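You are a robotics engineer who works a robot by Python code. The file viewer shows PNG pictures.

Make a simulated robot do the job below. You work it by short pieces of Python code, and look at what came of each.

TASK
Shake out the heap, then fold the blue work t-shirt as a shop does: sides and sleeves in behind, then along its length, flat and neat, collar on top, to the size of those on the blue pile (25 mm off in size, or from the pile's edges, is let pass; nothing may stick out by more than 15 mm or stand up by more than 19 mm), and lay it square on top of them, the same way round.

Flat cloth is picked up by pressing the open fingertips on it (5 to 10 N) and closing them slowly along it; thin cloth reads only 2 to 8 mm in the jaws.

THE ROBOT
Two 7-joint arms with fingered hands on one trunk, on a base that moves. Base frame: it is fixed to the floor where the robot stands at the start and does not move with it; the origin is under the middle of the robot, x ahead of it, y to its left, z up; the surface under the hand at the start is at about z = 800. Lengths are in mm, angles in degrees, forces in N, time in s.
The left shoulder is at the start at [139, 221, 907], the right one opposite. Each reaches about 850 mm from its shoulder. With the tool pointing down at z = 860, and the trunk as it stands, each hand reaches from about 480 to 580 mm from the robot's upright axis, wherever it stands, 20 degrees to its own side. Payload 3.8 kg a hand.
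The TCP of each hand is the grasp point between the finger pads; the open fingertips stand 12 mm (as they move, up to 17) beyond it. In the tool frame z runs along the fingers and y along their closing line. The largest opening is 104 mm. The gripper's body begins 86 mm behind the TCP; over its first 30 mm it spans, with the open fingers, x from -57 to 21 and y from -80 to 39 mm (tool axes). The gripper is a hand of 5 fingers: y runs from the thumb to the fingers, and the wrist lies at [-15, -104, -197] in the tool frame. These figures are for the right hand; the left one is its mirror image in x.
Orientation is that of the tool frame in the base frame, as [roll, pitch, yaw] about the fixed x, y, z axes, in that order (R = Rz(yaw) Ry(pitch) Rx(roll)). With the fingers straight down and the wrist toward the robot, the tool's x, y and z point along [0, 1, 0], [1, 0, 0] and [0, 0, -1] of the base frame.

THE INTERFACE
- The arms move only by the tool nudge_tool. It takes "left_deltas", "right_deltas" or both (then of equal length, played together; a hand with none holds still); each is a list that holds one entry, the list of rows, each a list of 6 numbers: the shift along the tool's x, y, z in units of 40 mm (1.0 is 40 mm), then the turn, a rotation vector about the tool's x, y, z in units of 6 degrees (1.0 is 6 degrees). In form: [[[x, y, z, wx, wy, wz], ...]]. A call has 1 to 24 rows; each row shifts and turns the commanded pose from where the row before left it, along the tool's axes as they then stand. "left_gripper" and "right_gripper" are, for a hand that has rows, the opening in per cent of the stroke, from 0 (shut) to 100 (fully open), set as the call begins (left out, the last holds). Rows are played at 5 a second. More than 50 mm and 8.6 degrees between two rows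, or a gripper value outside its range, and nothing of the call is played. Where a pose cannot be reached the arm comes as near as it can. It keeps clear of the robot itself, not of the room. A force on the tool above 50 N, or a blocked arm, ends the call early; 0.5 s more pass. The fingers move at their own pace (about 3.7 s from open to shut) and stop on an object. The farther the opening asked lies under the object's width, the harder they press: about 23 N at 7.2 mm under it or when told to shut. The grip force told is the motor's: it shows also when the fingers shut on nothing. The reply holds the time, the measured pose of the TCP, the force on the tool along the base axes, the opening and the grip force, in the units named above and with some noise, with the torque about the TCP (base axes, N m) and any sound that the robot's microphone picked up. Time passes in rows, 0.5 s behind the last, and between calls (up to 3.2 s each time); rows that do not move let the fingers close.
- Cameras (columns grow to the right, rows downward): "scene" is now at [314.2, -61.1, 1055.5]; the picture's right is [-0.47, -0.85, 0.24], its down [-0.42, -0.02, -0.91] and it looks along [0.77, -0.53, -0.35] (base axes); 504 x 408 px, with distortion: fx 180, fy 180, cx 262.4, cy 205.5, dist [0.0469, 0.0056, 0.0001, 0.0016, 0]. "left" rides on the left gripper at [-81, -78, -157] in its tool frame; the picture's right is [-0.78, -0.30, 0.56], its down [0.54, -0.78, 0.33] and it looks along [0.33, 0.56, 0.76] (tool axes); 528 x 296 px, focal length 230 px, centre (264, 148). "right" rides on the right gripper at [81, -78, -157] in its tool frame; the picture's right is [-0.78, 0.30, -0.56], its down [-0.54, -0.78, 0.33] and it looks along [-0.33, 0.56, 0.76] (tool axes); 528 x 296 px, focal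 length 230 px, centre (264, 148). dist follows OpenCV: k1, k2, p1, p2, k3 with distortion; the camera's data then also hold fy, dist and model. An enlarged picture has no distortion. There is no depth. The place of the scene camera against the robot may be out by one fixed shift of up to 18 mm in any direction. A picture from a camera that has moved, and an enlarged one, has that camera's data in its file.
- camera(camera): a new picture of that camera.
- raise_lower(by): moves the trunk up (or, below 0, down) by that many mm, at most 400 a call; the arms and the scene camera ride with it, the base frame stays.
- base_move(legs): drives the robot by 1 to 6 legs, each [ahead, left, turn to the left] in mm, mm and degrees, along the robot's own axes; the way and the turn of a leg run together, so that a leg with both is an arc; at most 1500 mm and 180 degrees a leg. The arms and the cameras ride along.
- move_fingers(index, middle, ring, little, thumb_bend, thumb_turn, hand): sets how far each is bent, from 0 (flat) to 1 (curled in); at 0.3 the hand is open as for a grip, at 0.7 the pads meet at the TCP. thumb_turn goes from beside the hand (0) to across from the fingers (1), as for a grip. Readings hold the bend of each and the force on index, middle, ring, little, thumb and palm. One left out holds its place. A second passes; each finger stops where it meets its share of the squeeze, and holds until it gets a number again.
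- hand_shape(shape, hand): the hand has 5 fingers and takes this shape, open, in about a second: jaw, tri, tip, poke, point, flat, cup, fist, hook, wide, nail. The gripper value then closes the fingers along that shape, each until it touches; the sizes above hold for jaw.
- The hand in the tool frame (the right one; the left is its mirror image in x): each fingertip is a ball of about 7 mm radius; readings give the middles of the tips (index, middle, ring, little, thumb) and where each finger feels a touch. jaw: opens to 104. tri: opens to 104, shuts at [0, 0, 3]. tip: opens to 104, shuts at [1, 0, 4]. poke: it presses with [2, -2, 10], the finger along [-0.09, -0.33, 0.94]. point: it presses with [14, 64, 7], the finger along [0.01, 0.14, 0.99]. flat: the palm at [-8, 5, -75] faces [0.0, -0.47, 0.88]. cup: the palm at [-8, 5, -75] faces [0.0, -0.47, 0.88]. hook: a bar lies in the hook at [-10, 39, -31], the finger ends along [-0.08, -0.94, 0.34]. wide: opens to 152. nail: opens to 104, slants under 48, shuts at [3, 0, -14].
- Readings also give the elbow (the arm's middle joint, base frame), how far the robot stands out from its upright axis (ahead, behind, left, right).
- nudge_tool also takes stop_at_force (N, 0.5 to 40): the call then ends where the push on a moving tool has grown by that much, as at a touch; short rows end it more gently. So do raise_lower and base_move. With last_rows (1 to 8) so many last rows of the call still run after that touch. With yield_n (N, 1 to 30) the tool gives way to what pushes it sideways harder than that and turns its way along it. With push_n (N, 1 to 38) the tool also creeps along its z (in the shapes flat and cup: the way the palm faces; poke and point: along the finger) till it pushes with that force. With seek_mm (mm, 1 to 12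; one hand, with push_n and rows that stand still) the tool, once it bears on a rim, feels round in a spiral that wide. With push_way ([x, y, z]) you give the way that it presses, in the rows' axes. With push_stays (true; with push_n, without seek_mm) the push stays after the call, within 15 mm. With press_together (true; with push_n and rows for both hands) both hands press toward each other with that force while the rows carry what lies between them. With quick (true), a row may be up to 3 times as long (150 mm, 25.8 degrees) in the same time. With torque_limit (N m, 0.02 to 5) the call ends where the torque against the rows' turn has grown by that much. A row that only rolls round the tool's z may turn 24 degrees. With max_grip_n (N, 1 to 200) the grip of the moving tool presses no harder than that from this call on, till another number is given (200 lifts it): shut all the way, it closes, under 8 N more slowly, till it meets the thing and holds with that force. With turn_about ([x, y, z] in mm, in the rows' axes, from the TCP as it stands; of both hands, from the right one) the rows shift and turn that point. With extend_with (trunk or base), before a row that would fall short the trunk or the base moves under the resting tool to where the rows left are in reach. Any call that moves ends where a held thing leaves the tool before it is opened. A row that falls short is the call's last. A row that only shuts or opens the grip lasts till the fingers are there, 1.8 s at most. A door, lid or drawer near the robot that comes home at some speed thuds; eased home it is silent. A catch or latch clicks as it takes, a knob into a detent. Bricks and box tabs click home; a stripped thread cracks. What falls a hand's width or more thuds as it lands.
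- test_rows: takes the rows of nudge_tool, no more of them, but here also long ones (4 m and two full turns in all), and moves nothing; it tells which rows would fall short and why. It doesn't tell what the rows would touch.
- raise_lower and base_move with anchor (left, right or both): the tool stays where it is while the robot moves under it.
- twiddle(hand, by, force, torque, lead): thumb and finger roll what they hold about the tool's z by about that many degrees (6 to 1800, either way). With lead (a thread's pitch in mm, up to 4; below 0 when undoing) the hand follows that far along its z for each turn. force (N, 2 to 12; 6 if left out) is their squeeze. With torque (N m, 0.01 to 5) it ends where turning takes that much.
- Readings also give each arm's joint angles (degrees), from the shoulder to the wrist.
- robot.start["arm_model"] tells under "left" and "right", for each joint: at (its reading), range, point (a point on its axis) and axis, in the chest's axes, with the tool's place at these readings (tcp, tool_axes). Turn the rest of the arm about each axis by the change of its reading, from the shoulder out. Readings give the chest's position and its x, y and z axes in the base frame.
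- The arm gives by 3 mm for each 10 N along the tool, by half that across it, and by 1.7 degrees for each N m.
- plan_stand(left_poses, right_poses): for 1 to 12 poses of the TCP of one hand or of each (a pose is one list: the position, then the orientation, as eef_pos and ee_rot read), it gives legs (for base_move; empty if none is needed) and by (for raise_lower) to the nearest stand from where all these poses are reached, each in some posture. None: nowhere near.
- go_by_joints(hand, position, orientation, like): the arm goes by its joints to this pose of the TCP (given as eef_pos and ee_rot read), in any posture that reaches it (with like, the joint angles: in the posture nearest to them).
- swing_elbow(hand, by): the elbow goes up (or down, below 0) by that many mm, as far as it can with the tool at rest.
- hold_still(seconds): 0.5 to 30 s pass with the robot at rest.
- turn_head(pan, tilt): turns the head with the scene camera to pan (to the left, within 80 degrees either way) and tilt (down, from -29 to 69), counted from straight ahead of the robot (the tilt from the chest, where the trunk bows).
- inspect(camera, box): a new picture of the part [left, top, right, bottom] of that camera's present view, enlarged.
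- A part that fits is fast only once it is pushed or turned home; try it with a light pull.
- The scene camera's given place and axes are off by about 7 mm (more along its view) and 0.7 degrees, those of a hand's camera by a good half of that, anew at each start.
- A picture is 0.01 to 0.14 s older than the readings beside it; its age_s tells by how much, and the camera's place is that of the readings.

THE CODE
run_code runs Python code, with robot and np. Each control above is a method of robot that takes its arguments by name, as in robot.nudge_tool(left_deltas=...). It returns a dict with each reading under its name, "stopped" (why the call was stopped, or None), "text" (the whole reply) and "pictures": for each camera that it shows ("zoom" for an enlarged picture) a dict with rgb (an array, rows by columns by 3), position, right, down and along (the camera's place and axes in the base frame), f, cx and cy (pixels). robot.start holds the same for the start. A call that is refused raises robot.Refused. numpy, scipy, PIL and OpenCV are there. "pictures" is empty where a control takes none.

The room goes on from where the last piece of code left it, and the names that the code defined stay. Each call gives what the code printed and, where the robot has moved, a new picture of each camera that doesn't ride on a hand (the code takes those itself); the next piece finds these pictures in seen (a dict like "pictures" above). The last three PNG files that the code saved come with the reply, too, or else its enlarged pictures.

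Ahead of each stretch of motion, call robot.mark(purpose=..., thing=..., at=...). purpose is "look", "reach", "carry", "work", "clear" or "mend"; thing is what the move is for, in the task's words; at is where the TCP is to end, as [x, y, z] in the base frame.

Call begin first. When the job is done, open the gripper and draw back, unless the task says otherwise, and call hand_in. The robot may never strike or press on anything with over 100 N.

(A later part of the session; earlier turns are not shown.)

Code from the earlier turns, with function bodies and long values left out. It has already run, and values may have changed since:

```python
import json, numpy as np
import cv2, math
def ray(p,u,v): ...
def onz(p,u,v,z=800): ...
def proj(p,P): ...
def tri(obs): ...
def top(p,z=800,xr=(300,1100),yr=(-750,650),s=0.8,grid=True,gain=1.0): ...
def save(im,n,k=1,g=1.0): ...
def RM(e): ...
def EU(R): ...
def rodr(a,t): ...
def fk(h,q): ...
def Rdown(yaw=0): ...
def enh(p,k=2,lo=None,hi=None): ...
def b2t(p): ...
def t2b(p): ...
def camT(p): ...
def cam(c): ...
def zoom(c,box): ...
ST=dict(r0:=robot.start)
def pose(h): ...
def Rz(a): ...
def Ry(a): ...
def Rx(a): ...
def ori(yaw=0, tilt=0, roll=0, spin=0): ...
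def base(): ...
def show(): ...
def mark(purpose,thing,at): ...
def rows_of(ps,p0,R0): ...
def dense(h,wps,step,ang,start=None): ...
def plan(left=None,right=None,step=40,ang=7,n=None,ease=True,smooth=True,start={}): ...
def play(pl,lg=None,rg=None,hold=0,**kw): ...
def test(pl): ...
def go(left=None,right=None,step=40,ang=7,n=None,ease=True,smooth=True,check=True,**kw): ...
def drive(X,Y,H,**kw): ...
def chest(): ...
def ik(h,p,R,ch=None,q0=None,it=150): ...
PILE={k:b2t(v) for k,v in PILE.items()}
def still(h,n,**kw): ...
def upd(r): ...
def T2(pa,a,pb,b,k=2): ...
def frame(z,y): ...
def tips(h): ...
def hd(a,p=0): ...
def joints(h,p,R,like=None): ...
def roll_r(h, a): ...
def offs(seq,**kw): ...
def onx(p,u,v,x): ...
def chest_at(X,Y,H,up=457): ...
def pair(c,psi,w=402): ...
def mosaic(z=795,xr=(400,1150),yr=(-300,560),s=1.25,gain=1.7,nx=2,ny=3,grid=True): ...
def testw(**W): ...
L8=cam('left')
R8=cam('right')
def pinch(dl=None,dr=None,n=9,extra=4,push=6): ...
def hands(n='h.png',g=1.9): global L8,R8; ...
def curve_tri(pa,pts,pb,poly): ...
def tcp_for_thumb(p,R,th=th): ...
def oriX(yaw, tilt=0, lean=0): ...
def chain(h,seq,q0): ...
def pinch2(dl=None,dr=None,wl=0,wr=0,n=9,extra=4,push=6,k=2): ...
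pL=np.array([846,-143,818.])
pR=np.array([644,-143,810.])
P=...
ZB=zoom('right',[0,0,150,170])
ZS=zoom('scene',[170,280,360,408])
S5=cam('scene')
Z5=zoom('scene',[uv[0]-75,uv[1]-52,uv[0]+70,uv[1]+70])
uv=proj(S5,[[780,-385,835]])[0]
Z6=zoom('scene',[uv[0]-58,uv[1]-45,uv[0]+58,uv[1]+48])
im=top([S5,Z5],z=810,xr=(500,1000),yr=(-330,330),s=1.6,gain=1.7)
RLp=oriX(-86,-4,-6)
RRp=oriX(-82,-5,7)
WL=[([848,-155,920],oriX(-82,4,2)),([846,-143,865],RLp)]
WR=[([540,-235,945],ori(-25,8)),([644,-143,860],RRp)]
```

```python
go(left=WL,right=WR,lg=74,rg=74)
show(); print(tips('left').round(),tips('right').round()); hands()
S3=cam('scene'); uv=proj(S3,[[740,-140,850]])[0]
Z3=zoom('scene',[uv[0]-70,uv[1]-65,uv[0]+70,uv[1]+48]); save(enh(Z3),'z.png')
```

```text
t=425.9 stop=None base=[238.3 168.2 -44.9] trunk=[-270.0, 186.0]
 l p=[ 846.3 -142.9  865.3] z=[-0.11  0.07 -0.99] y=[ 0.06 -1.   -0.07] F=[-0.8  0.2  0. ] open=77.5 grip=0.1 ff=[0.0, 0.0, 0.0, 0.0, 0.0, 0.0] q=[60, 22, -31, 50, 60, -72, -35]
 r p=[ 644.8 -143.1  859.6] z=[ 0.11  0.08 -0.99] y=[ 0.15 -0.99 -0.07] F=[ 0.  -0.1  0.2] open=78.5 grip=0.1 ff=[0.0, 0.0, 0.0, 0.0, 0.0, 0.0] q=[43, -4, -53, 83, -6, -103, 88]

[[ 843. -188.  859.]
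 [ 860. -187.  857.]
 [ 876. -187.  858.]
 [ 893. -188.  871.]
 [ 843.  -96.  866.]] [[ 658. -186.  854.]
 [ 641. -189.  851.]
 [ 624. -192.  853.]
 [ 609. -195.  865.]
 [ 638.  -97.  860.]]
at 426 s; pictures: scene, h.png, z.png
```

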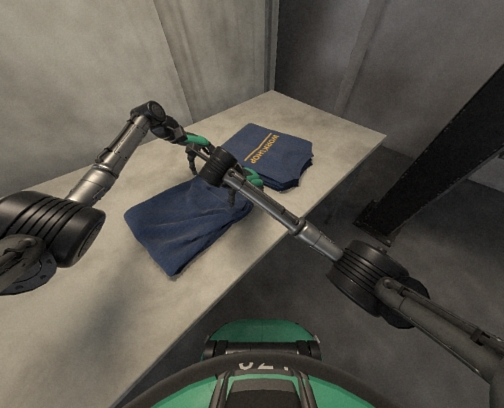

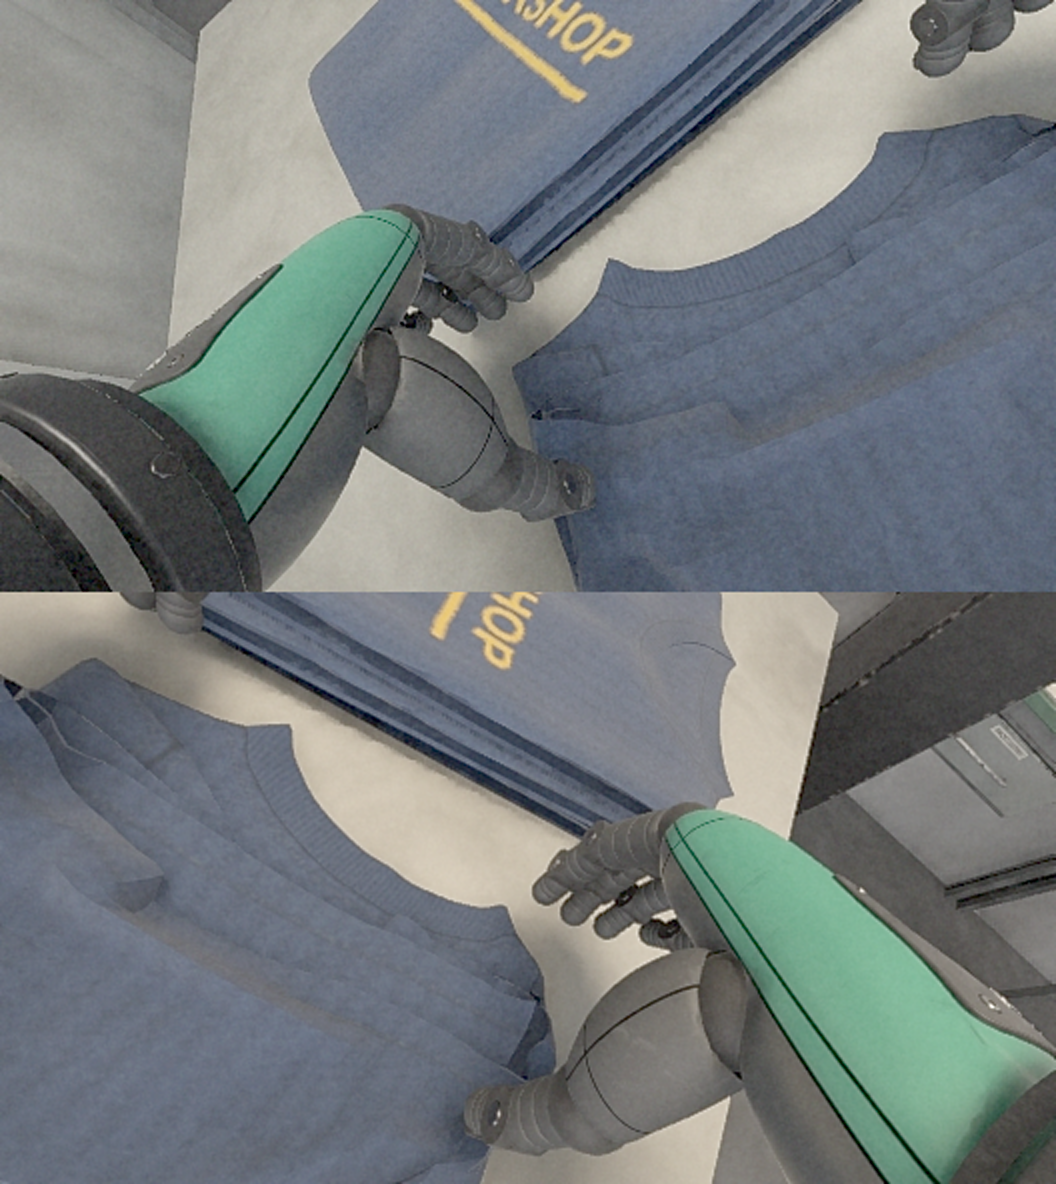

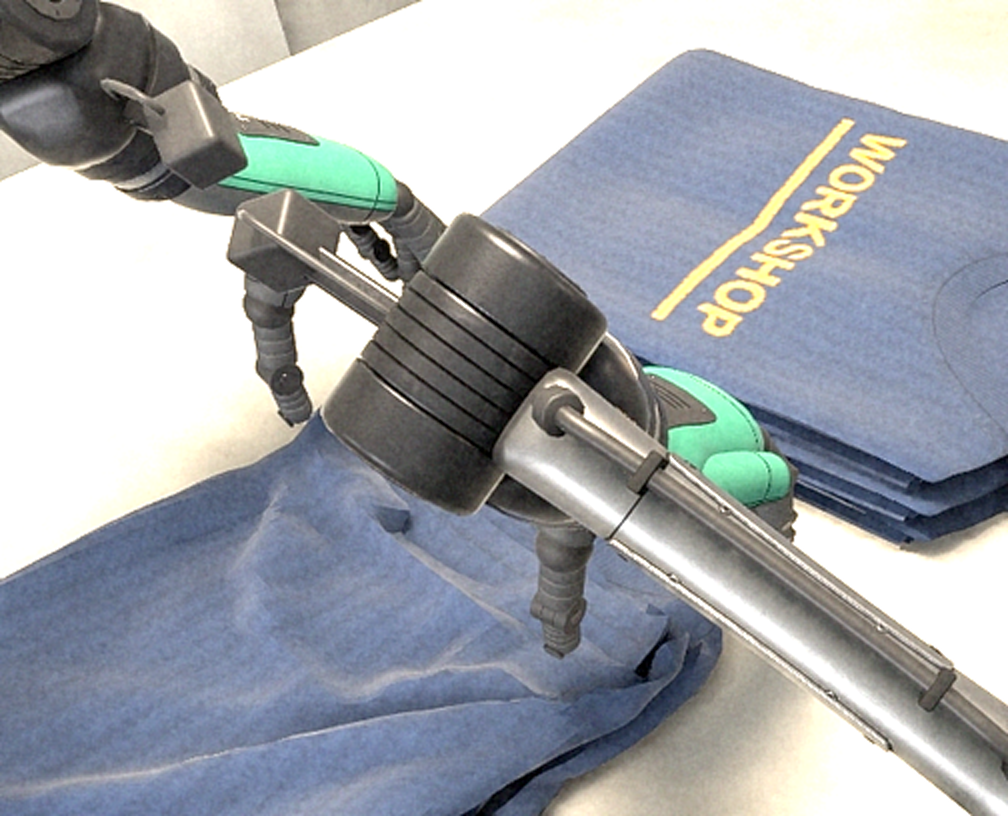

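```python
print('far collar',T2(L8,(609,259),R8,(290,133)),'near collar',T2(L8,(880,134),R8,(505,314)))
print('far shoulder',T2(L8,(513,369),R8,(97,66)),'kink',T2(L8,(728,405),R8,(163,287)),'flap corner',T2(L8,(848,250),R8,(393,320)))
for uv in [(609,259),(595,298),(555,340),(513,369),(535,415),(600,415),(660,410),(555,515),(575,585)]: print('L',uv,[onz(L8,uv[0]/2,uv[1]/2,z).round()[:2] for z in (803,812,825)])
for uv in [(505,314),(513,337),(540,372),(545,410),(553,460),(532,402),(508,475),(486,560)]: print('R',uv,[onz(R8,uv[0]/2,uv[1]/2,z).round()[:2] for z in (794,805,820)])
print('pile edge L',[onz(L8,uv[0]/2,uv[1]/2,806).round()[:2] for uv in [(528,278),(700,132)]], 'R',[onz(R8,uv[0]/2,uv[1]/2,797).round()[:2] for uv in [(203,37),(580,245)]])
```

```text
far collar (array([ 803., -203.,  810.]), 4.1) near collar (array([ 652., -213.,  777.]), 3.7)
far shoulder (array([ 878., -172.,  806.]), 3.9) kink (array([ 782., -109.,  813.]), 5.0) flap corner (array([ 703., -158.,  798.]), 2.6)
L (609, 259) [array([ 803., -212.]), array([ 802., -207.]), array([ 801., -200.])]
L (595, 298) [array([ 819., -194.]), array([ 818., -190.]), array([ 815., -183.])]
L (555, 340) [array([ 850., -182.]), array([ 847., -178.]), array([ 843., -172.])]
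L (513, 369) [array([ 880., -177.]), array([ 876., -173.]), array([ 870., -168.])]
L (535, 415) [array([ 875., -147.]), array([ 871., -145.]), array([ 866., -141.])]
L (600, 415) [array([ 840., -134.]), array([ 838., -132.]), array([ 834., -129.])]
L (660, 410) [array([ 811., -125.]), array([ 810., -123.]), array([ 808., -121.])]
L (555, 515) [array([880., -97.]), array([876., -96.]), array([870., -96.])]
L (575, 585) [array([880., -66.]), array([876., -67.]), array([870., -68.])]
R (505, 314) [array([ 655., -200.]), array([ 657., -194.]), array([ 660., -185.])]
R (513, 337) [array([ 644., -191.]), array([ 646., -185.]), array([ 649., -177.])]
R (540, 372) [array([ 619., -183.]), array([ 623., -178.]), array([ 627., -170.])]
R (545, 410) [array([ 606., -166.]), array([ 610., -161.]), array([ 616., -155.])]
R (553, 460) [array([ 588., -145.]), array([ 593., -141.]), array([ 600., -136.])]
R (532, 402) [array([ 615., -165.]), array([ 619., -160.]), array([ 624., -154.])]
R (508, 475) [array([ 608., -124.]), array([ 612., -122.]), array([ 617., -118.])]
R (486, 560) [array([598., -86.]), array([603., -85.]), array([609., -84.])]
pile edge L [array([ 852., -225.]), array([ 728., -256.])] R [array([ 874., -221.]), array([ 638., -276.])]
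at 426 s; pictures: none, as the robot has not moved
```

```python
RLp=oriX(-86,-4,-5); RRp=oriX(-87,-4,6)
go(left=[([845,-146,850],RLp),([845,-146,826],RLp)],right=[([644,-150,842],RRp),([644,-151,818],RRp)],step=12,rg=84)
still(['left','right'],5,push_n=6); show(); print(tips('left').round(),tips('right').round()); hands()
```

```text
t=428.9 stop=None base=[238.3 168.2 -45. ] trunk=[-270.0, 186.0]
 l p=[ 843.7 -145.2  820.1] z=[-0.09  0.07 -0.99] y=[ 0.06 -1.   -0.07] F=[-0.1  0.7  3. ] open=77.9 grip=0.0 ff=[0.0, 1.9, 0.0, 0.0, 0.0, 0.0] q=[58, 19, -31, 44, 60, -66, -39]
 r p=[ 644.9 -150.5  811.9] z=[ 0.1   0.07 -0.99] y=[ 0.06 -1.   -0.06] F=[-1.1 -0.3  6.3] open=87.7 grip=0.1 ff=[0.1, 5.1, 0.0, 0.1, 0.1, 0.1] q=[47, -3, -61, 75, 0, -98, 98]

[[ 841. -191.  814.]
 [ 856. -190.  812.]
 [ 874. -189.  815.]
 [ 890. -190.  826.]
 [ 840.  -98.  821.]] [[ 655. -200.  806.]
 [ 638. -202.  804.]
 [ 620. -204.  805.]
 [ 604. -206.  820.]
 [ 642.  -99.  812.]]
at 429 s; pictures: scene, h.png
```

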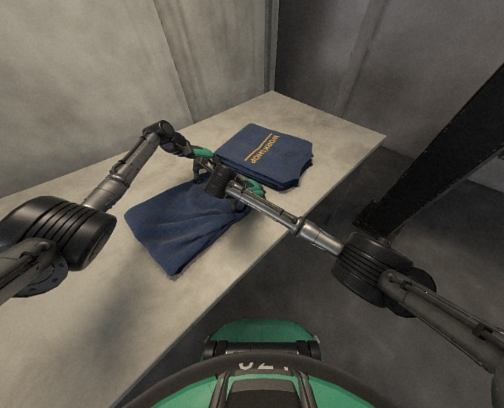

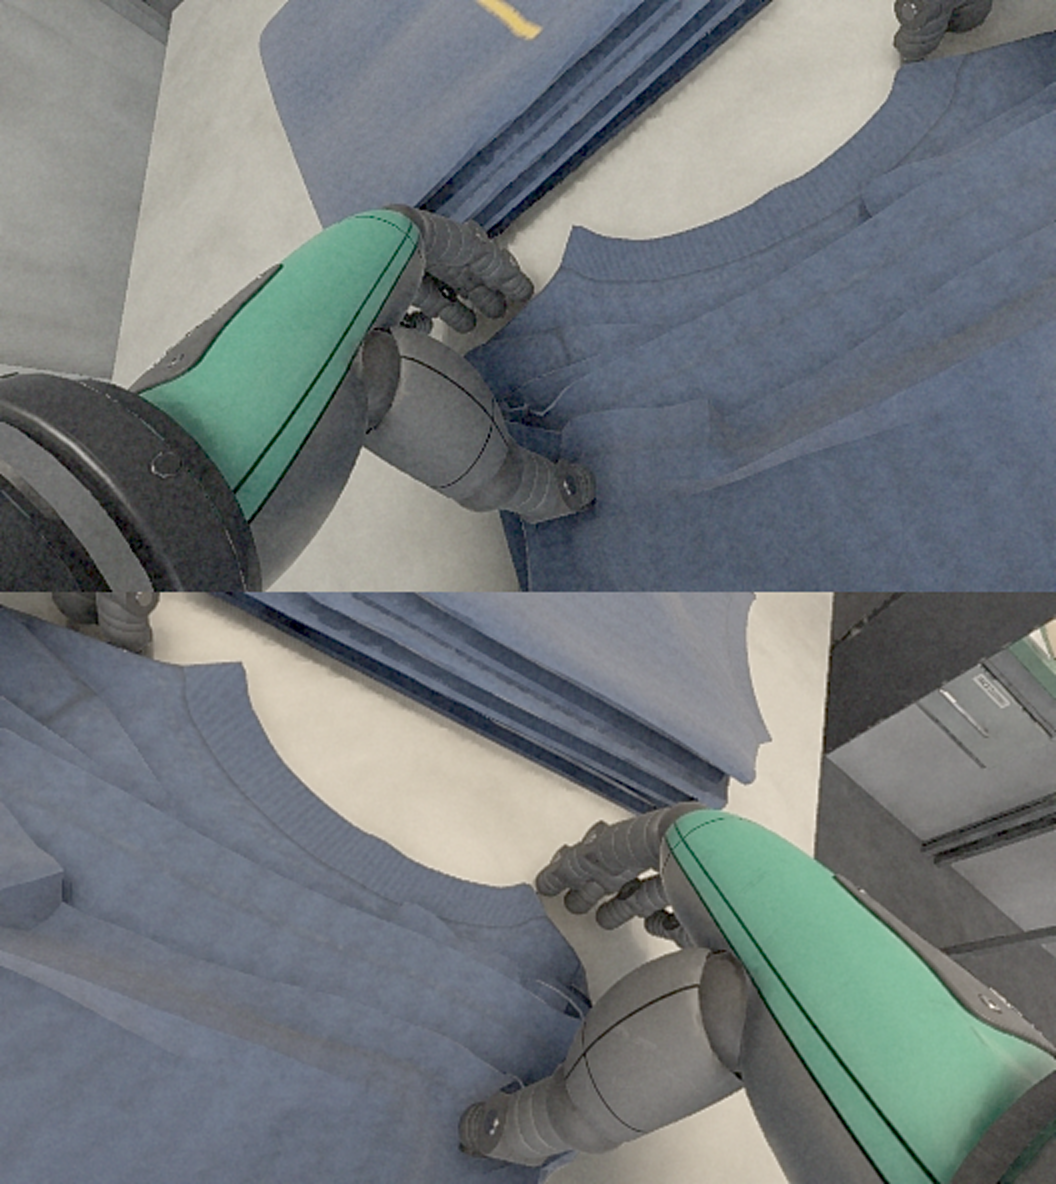

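```python
def prow(d,n,N,w,k0,k1): return [[[0,(d/n/40 if i<n else 0),0,(w/(k1-k0)/6 if k0<=i<k1 else 0),0,0] for i in range(N)]]
r=upd(robot.nudge_tool(left_deltas=prow(-36,14,20,4,6,14),right_deltas=prow(-41,16,20,4,7,16),left_gripper=0,right_gripper=0,push_n=6))
show(); hands()
S3=cam('scene'); uv=proj(S3,[[740,-110,830]])[0]
Z3=zoom('scene',[uv[0]-60,uv[1]-50,uv[0]+60,uv[1]+47]); save(enh(Z3),'z.png')
```

```text
t=433.8 stop=None base=[238.3 168.2 -45. ] trunk=[-270.0, 186.0]
 l p=[ 840.2 -108.6  819.2] z=[-0.1   0.14 -0.99] y=[ 0.06 -0.99 -0.15] F=[-1.5  0.4  7.4] open=1.4 grip=22.6 ff=[0.0, 0.0, 0.1, 0.1, 0.0, 0.1] q=[55, 24, -32, 52, 59, -71, -35]
 r p=[ 642.3 -108.9  813.1] z=[ 0.1   0.14 -0.99] y=[ 0.07 -0.99 -0.13] F=[-0.6  0.1  7. ] open=0.0 grip=22.9 ff=[0.1, 0.0, 0.0, 0.0, 0.0, 0.1] q=[44, -5, -60, 77, 1, -101, 100]
at 435 s; pictures: scene, h.png, z.png
```

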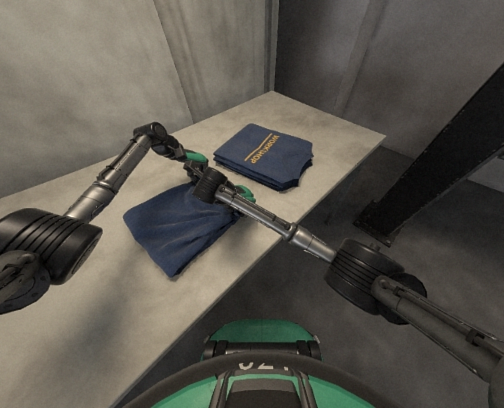

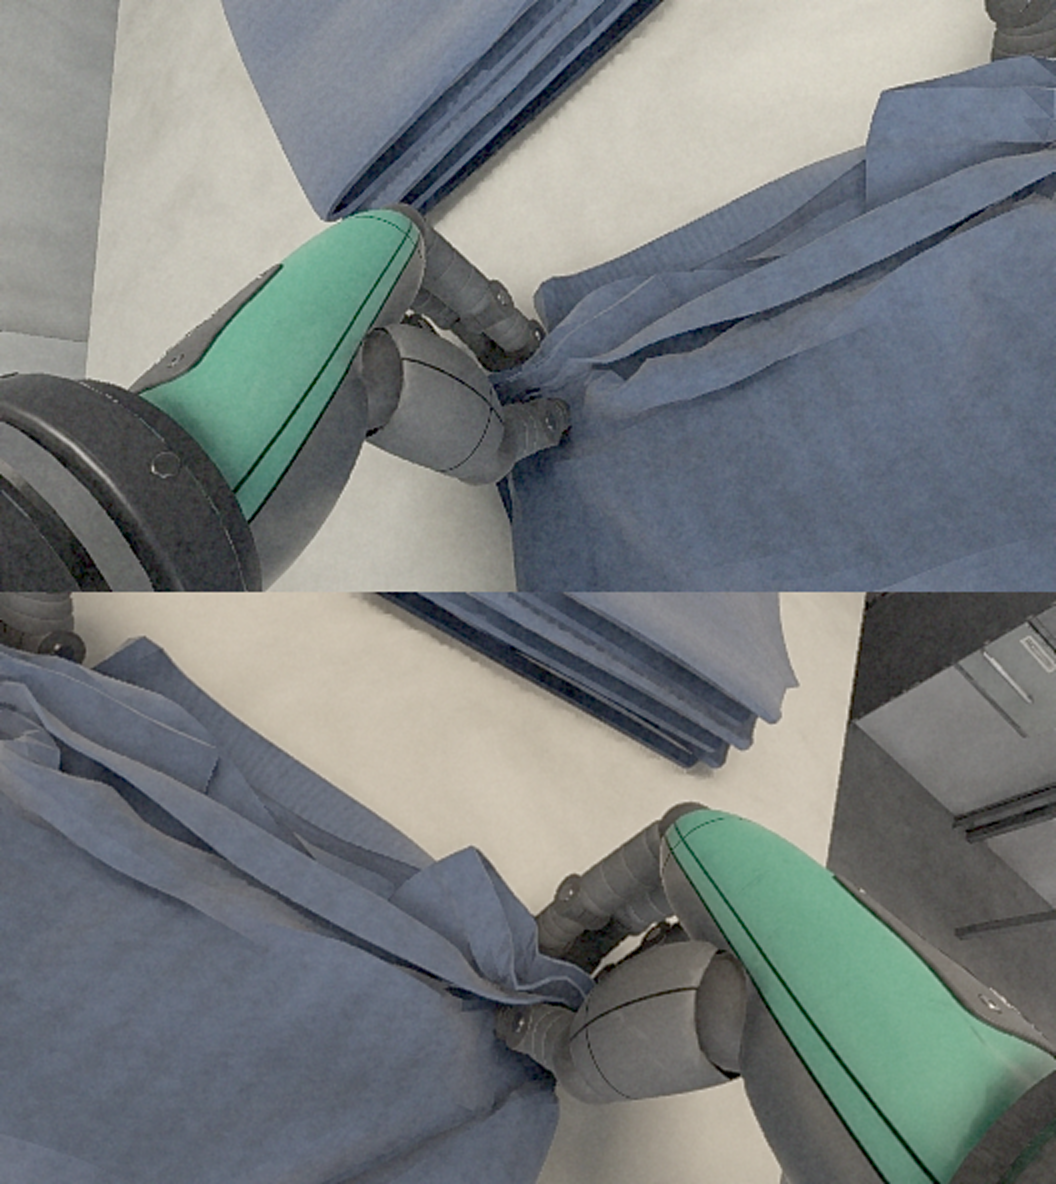

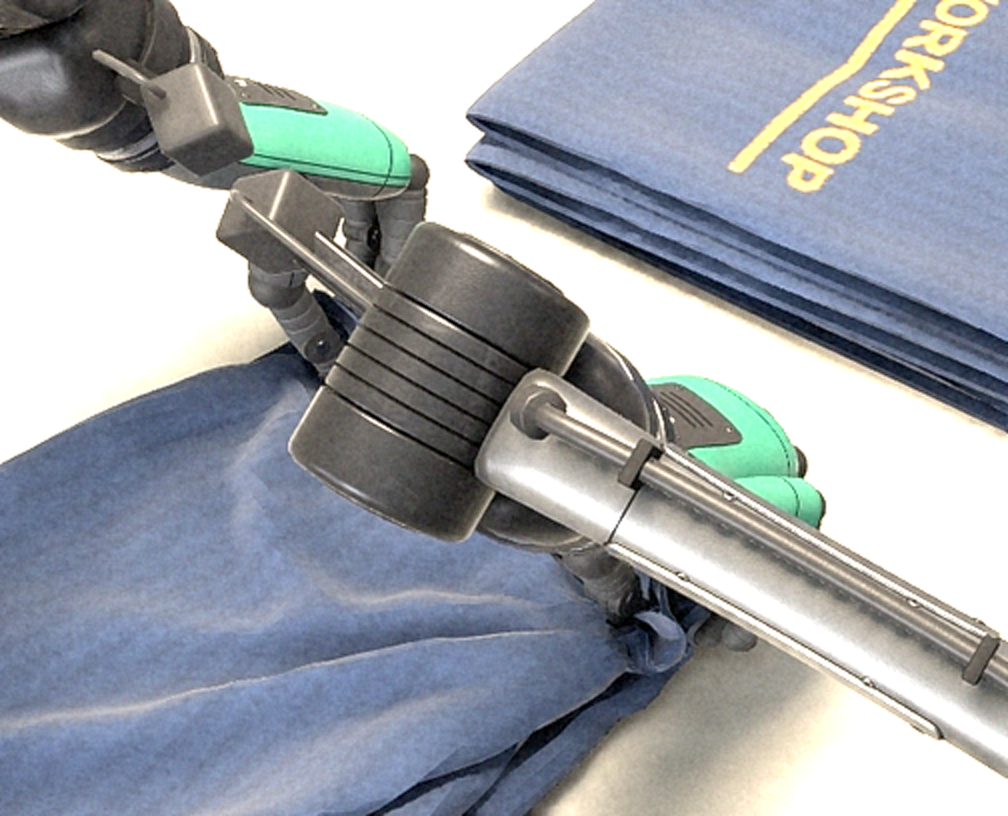

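```python
def duo(c,psi,tilt,w=200,dzl=6,ln=(5.5,6),dy=(3,4)):
    c=np.array(c,float);v=hd(psi+90)
    RL=Rz(psi+90)@Ry(ln[0])@ori(-90+dy[0],tilt); RR=Rz(psi+90)@Ry(-ln[1])@ori(-90+dy[1],tilt)
    return (c+v*w/2+[0,0,dzl],RL),(c-v*w/2,RR)
def duos(seq,**k):
    o=[duo(*s,**k) for s in seq]; return dict(left=[a for a,b in o],right=[b for a,b in o])
a,b=duo([741,-109,813],-90,-8,198); print(a[0],a[1][:,2].round(2),a[1][:,1].round(2),b[0],b[1][:,2].round(2),b[1][:,1].round(2))
seq=[([740,-103,880],-90,0),([722,-108,980],-85,12),([682,-135,1075],-70,22),([632,-190,1150],-45,28)]
print(test(plan(**duos(seq),step=28)))
mark('carry','folded t-shirt to the blue pile',[709,-502,875])
go(**duos(seq[:1]),step=18); show(); hands()
S3=cam('scene'); uv=proj(S3,[[740,-60,840]])[0]
Z3=zoom('scene',[uv[0]-75,uv[1]-60,uv[0]+65,uv[1]+55]); save(enh(Z3),'z.png')
```

```text
[ 840. -109.  819.] [-0.1   0.14 -0.99] [ 0.04 -0.99 -0.14] [ 642. -109.  813.] [ 0.09  0.14 -0.99] [ 0.08 -0.99 -0.13]
(16, 'every row is in reach')
t=440.3 stop=None base=[238.3 168.2 -45. ] trunk=[-270.0, 186.0]
 l p=[ 841.  -102.6  882.2] z=[-0.09  0.   -1.  ] y=[ 0.05 -1.   -0.01] F=[-1.4  0.3 -0.4] open=1.4 grip=23.5 ff=[0.1, 0.0, 0.0, 0.1, 0.1, 0.0] q=[50, 30, -26, 67, 64, -74, -32]
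 r p=[ 640.1 -103.2  876.9] z=[ 0.1   0.01 -1.  ] y=[ 0.07 -1.   -0.  ] F=[ 1.   0.1 -0.3] open=0.0 grip=23.1 ff=[0.1, 0.0, 0.1, 0.0, 0.0, 0.0] q=[59, -3, -73, 83, 13, -111, 109]
at 441 s; pictures: scene, h.png, z.png
```

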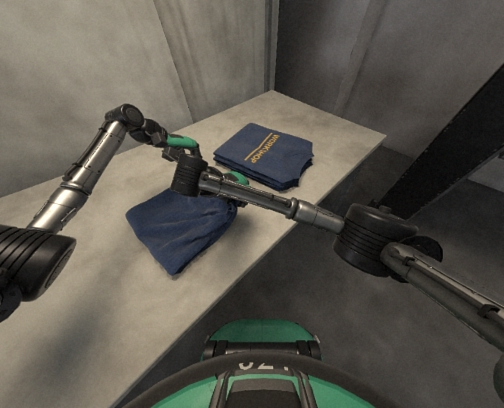

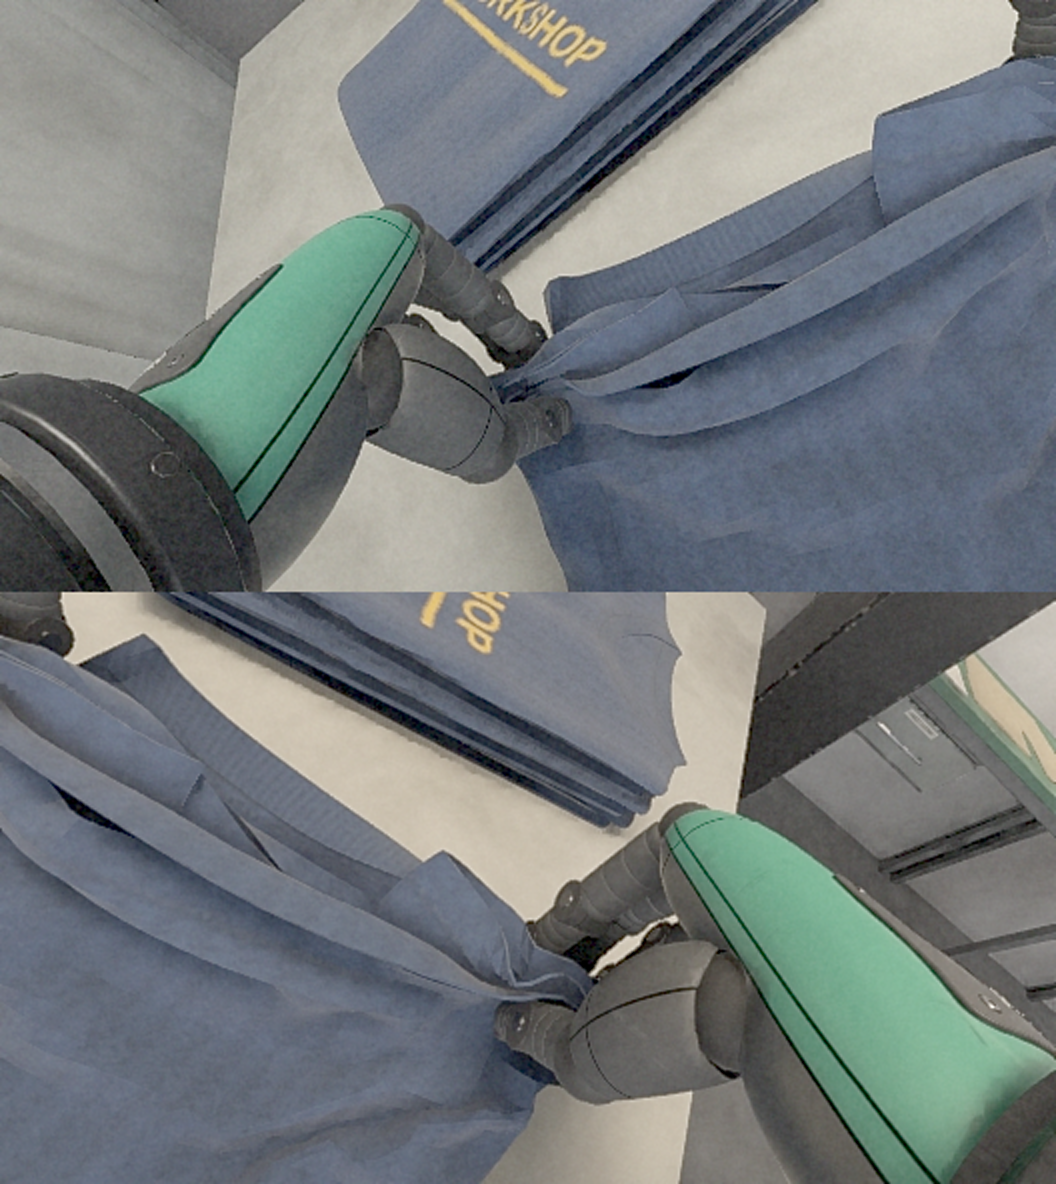

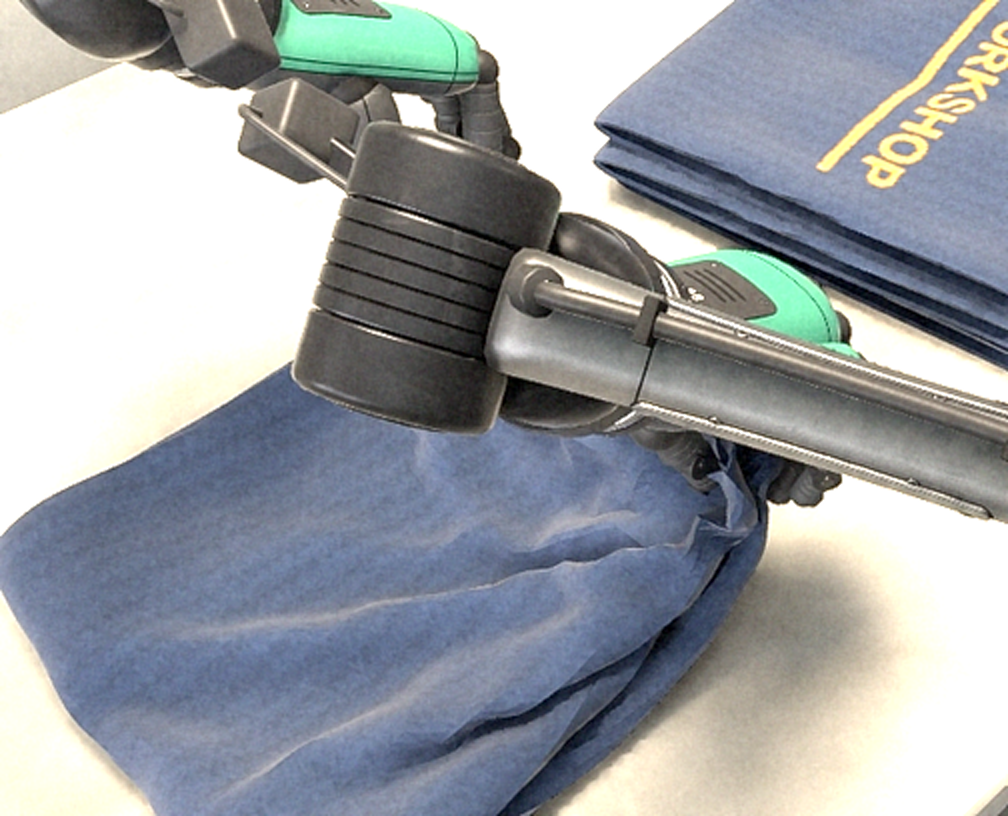

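```python
seq=[([724,-112,975],-84,16),([684,-138,1072],-69,25),([632,-190,1150],-45,28)]
go(**duos(seq),step=22,ang=5); show(); hands()
S3=cam('scene'); save(S3,'s.png',2,1.5)
```

```text
t=444.4 stop=None base=[238.3 168.2 -44.9] trunk=[-270.0, 186.0]
 l p=[ 702.3 -118.2 1155.8] z=[ 0.29 -0.38 -0.88] y=[ 0.69 -0.56  0.47] F=[-0.9 -0.1 -0.7] open=1.0 grip=23.6 ff=[0.0, 0.0, 0.1, 0.1, 0.0, 0.0] q=[53, 26, -28, 128, 13, -99, 44]
 r p=[ 560.4 -259.9 1150.7] z=[ 0.42 -0.25 -0.87] y=[ 0.63 -0.61  0.48] F=[ 0.4  0.4 -0.8] open=0.0 grip=22.8 ff=[0.0, 0.1, 0.1, 0.0, 0.1, 0.0] q=[116, 51, -96, 127, 42, -71, 88]
at 446 s; pictures: scene, h.png, s.png
```

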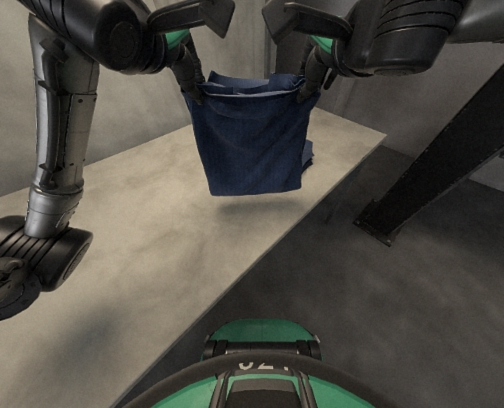

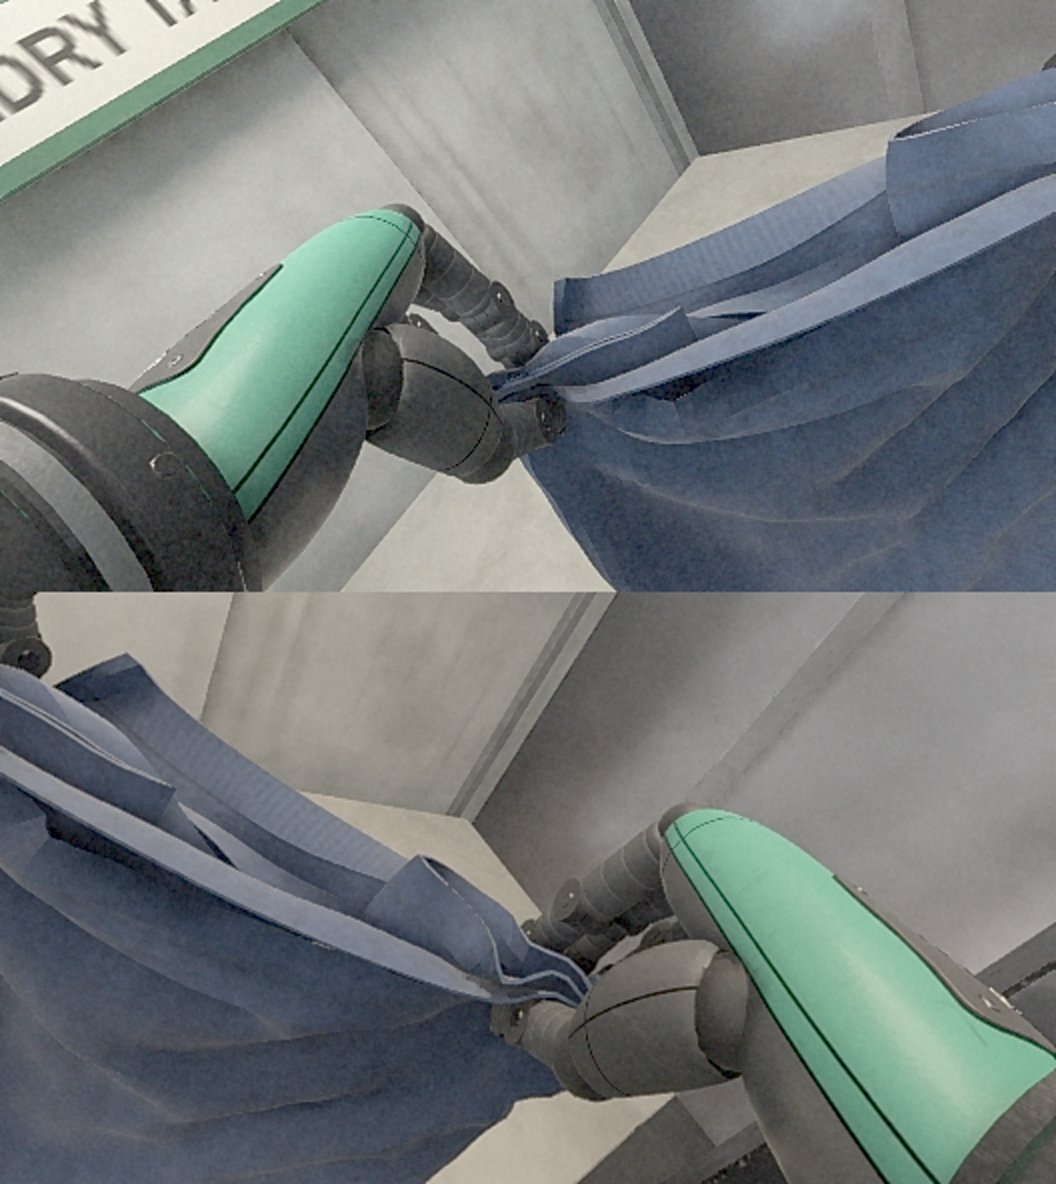

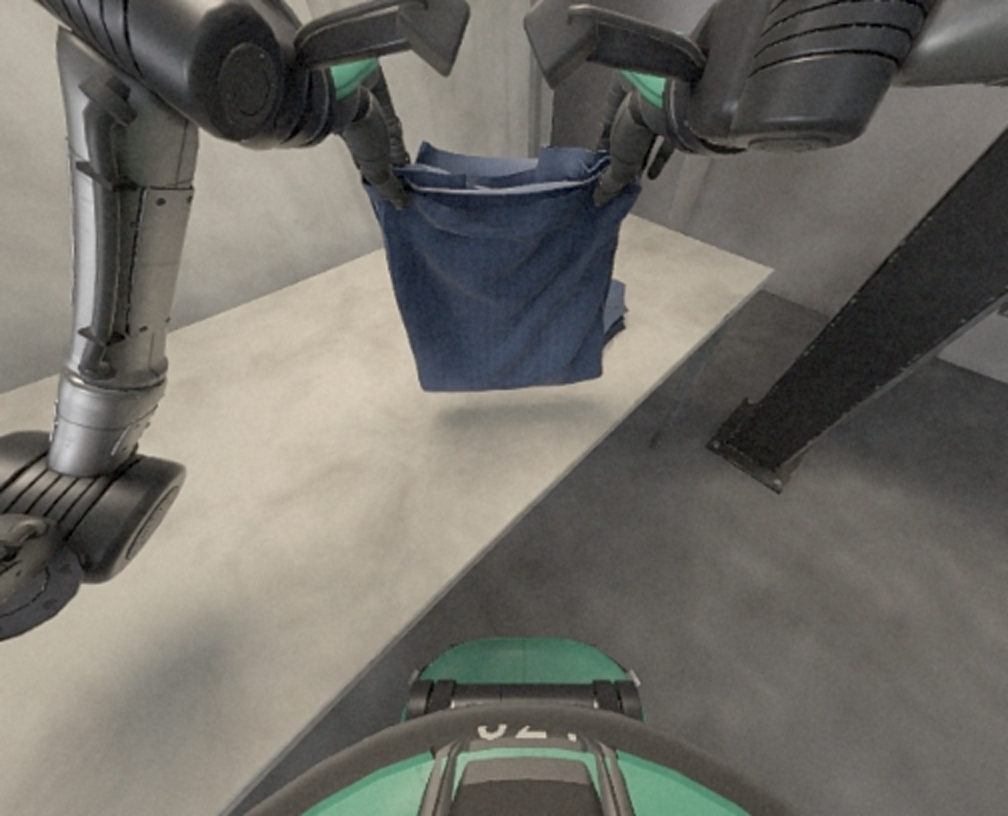

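```python
print('column',[onz(S3,u/2,v/2,0).round() for u,v in [(707,447),(780,492),(745,400)]])
def onplane(p,u,v,P0,n):
    o,d=ray(p,u,v);return o+d*((np.array(P0)-o)@n)/(d@n)
c=(pose('left')[0]+pose('right')[0])/2;u=hd(-45);v=hd(45)
for off in (0,12,25):
    print(off,[np.r_[((P:=onplane(S3,a/2,b/2,c+u*off,u))-c)@v,P[2]].round() for a,b in [(421,390),(510,389),(602,376),(600,300),(615,260),(388,250),(400,310),(365,185),(641,185)]])
print(ST['stands out'],ST['right_elbow'] if 'right_elbow' in ST else [k for k in ST if 'elbow' in k]); print(PILE)
uv=proj(S3,[c+[0,0,-130]])[0]
Z3=zoom('scene',[uv[0]-82,uv[1]-75,uv[0]+82,uv[1]+60]); save(enh(Z3),'z.png')
```

```text
column [array([  358., -1012.,     0.]), array([   75., -1021.,     0.]), array([  364., -1357.,     0.])]
0 [array([153., 827.]), array([  2., 830.]), array([-148.,  863.]), array([-120., 1008.]), array([-128., 1063.]), array([ 133., 1074.]), array([142., 992.]), array([ 134., 1139.]), array([-137., 1140.])]
12 [array([159., 813.]), array([  3., 816.]), array([-152.,  850.]), array([-123., 1000.]), array([-131., 1056.]), array([ 137., 1067.]), array([148., 983.]), array([ 139., 1135.]), array([-141., 1135.])]
25 [array([164., 797.]), array([  3., 801.]), array([-156.,  836.]), array([-126.,  990.]), array([-135., 1048.]), array([ 142., 1060.]), array([153., 973.]), array([ 144., 1129.]), array([-144., 1130.])]
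[570.0, 360.0, 410.0, 490.0] [1.0, -318.0, 1263.0]
{'FL': array([ 899.9723949 , -211.51677316,  841.319619  ]), 'FR': array([ 964.02040032, -474.19210567,  844.38053057]), 'NR': array([ 666.61291264, -553.73886276,  842.5173666 ]), 'CR': array([ 617.43739762, -505.44142628,  829.71528255]), 'CL': array([ 575.75175395, -361.44289669,  832.61724601]), 'NL': array([ 610.54372743, -293.93510703,  833.28701567]), 'bCL': array([ 573.53870164, -359.89996102,  791.80026706]), 'bCR': array([ 609.00465318, -501.11295183,  791.44041134]), 'barL': array([ 776.04790063, -272.38136372,  847.22959748]), 'barR': array([ 830.02360671, -478.18385242,  848.50884426])}
at 446 s; pictures: z.png
```

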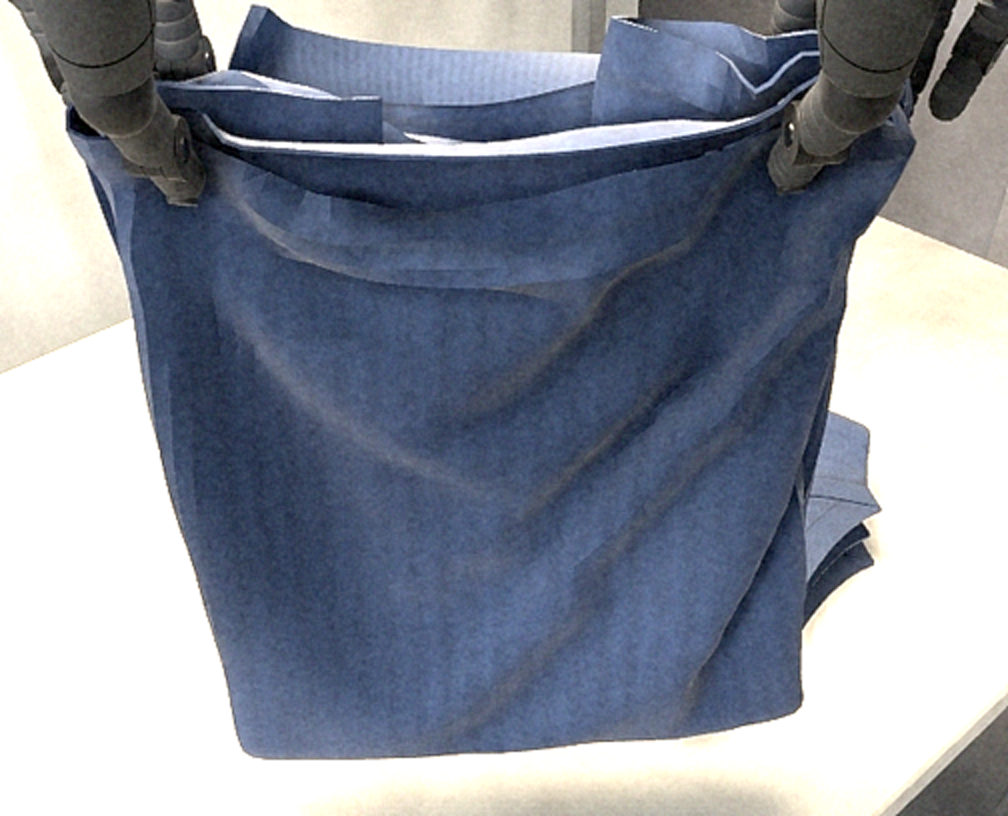

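```python
S_a=Z3; c_a=(pose('left')[0]+pose('right')[0])/2
upd(robot.raise_lower(by=45))
b=base(); c=np.r_[b[:2],0]+hd(b[2])*690+[0,0,1185]
go(**duos([(c,b[2],34)]),step=28); show(); print(ST['stands out'],ST['right_elbow'],ST['left_elbow'])
upd(robot.hold_still(seconds=0.5)) if False else None
S3=cam('scene'); c_b=(pose('left')[0]+pose('right')[0])/2
uv=proj(S3,[c_b+[0,0,-130]])[0]
S_b=zoom('scene',[uv[0]-70,uv[1]-62,uv[0]+70,uv[1]+52]); save(enh(S_b),'z.png')
```

```text
t=449.4 stop=None base=[238.4 168.2 -45. ] trunk=[-315.0, 141.0]
 l p=[ 796.9 -248.3 1192.4] z=[ 0.36 -0.43 -0.83] y=[ 0.65 -0.52  0.55] F=[-0.8 -0.5 -0.6] open=1.0 grip=22.9 ff=[0.1, 0.1, 0.0, 0.0, 0.0, 0.0] q=[59, 13, -31, 90, 2, -71, 38]
 r p=[ 654.5 -389.7 1186.3] z=[ 0.48 -0.31 -0.82] y=[ 0.58 -0.59  0.56] F=[ 0.8  0.5 -0.9] open=0.0 grip=22.7 ff=[0.0, 0.1, 0.1, 0.0, 0.1, 0.0] q=[73, 33, -55, 92, 23, -60, 55]

[720.0, 360.0, 340.0, 440.0] [79.9, -324.0, 1168.9] [647.0, -50.0, 1101.1]
at 450 s; pictures: scene, z.png
```

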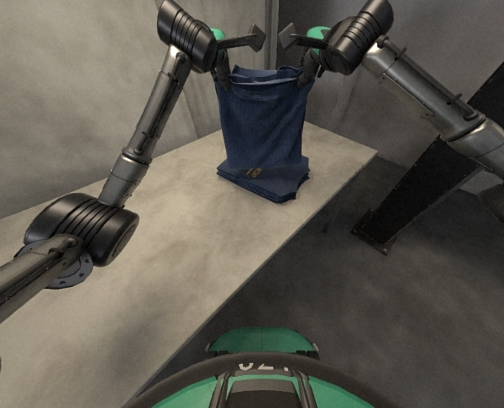

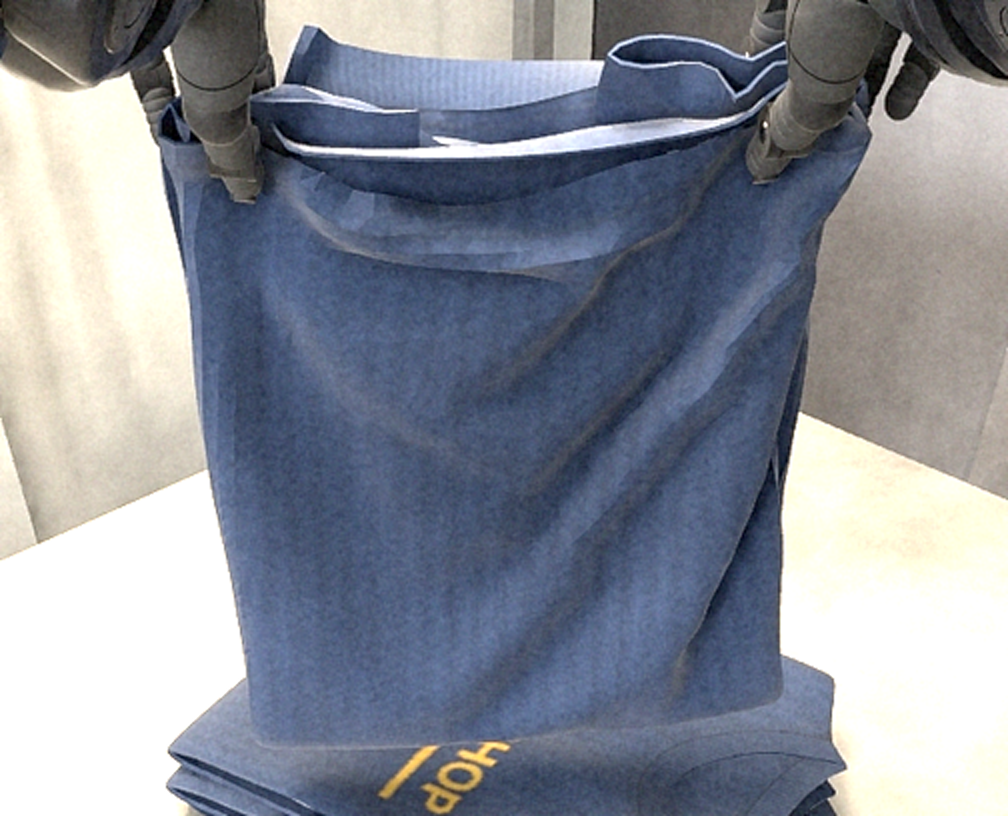

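```python
Sa=dict(S_a); Sa['position']=np.array(S_a['position'])+(c_b-c_a)
u=hd(-45);v=hd(45)
for n,a,b_ in [('BL',(246,753),(258,740)),('BR',(803,708),(780,696)),('crease',(690,690),(682,668)),('TL',(68,122),(162,140)),('TR',(915,142),(871,133)),('collarL',(258,8),(310,28))]:
    P,e=T2(Sa,a,S_b,b_);d=P-c_b;print(n,np.round([d@u,d@v,d[2]]),e)
uP=hd(14);vP=hd(104)
P0=(PILE['FL']+PILE['FR'])/2
for k,p in PILE.items(): print(k,np.round([(p-P0)@uP,(p-P0)@vP,p[2]]))
bt=P0-uP*722; print(bt)
drive(bt[0],bt[1],14); show()
```

```text
BL [ -69.  119. -243.] 0.4
BR [ -54. -132. -228.] 0.2
crease [ -68.  -79. -202.] 1.5
TL [-19. 127.  -5.] 3.2
TR [ -34. -129.   -1.] 0.1
collarL [21. 73. 16.] 0.2
FL [  1. 135. 841.]
FR [  -1. -135.  844.]
NR [-309. -140.  843.]
CR [-345.  -82.  830.]
CL [-350.   68.  833.]
NL [-300.  125.  833.]
bCL [-352.   70.  792.]
bCR [-352.  -75.  791.]
barL [-134.  106.  847.]
barR [-132. -107.  849.]
[ 231.44288324 -517.52204804  842.85007478]
t=454.3 stop=None base=[ 244.  -519.9   15. ] trunk=[-315.0, 141.0]
 l p=[ 883.7 -249.3 1192.3] z=[ 0.55  0.1  -0.83] y=[0.78 0.3  0.55] F=[ 0.  -0.9 -0.4] open=0.7 grip=23.1 ff=[0.0, 0.0, 0.0, 0.0, 0.1, 0.1] q=[59, 13, -31, 90, 2, -71, 38]
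 r p=[ 934.8 -443.4 1186.3] z=[ 0.5   0.27 -0.82] y=[0.8  0.21 0.56] F=[ 0.1  0.7 -1. ] open=0.0 grip=22.7 ff=[0.0, 0.0, 0.1, 0.0, 0.0, 0.0] q=[73, 33, -55, 92, 23, -60, 55]
at 454 s; pictures: scene
```

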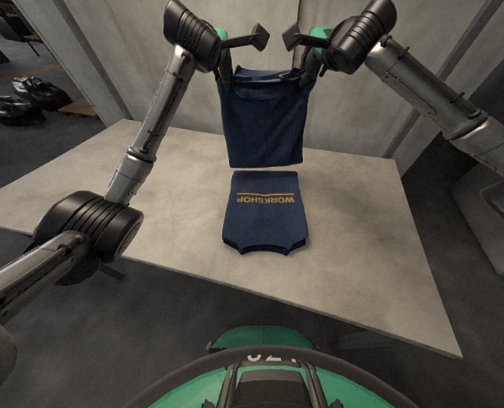

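```python
S7=cam('scene')
Z7=zoom('scene',[200,150,335,260]); save(enh(Z7),'z.png')
PV=top([S7,Z7],z=845,xr=(520,1020),yr=(-640,-140),s=1.8,gain=1.7)
def dot(im,p,xr,yr,s,col=(255,0,0)): cv2.circle(im,(int((yr[1]-p[1])*s),int((xr[1]-p[0])*s)),3,col,-1)
for k,p in PILE.items():
    o=np.array(S7['position']);q=o+(p-o)*(845-o[2])/(p[2]-o[2]);dot(PV,q,(520,1020),(-640,-140),1.8)
save(PV,'m.png'); hands(); print(S7['position'])
```

```text
[ 358.61834612 -490.46660623 1350.3       ]
at 455 s; pictures: z.png, m.png, h.png
```

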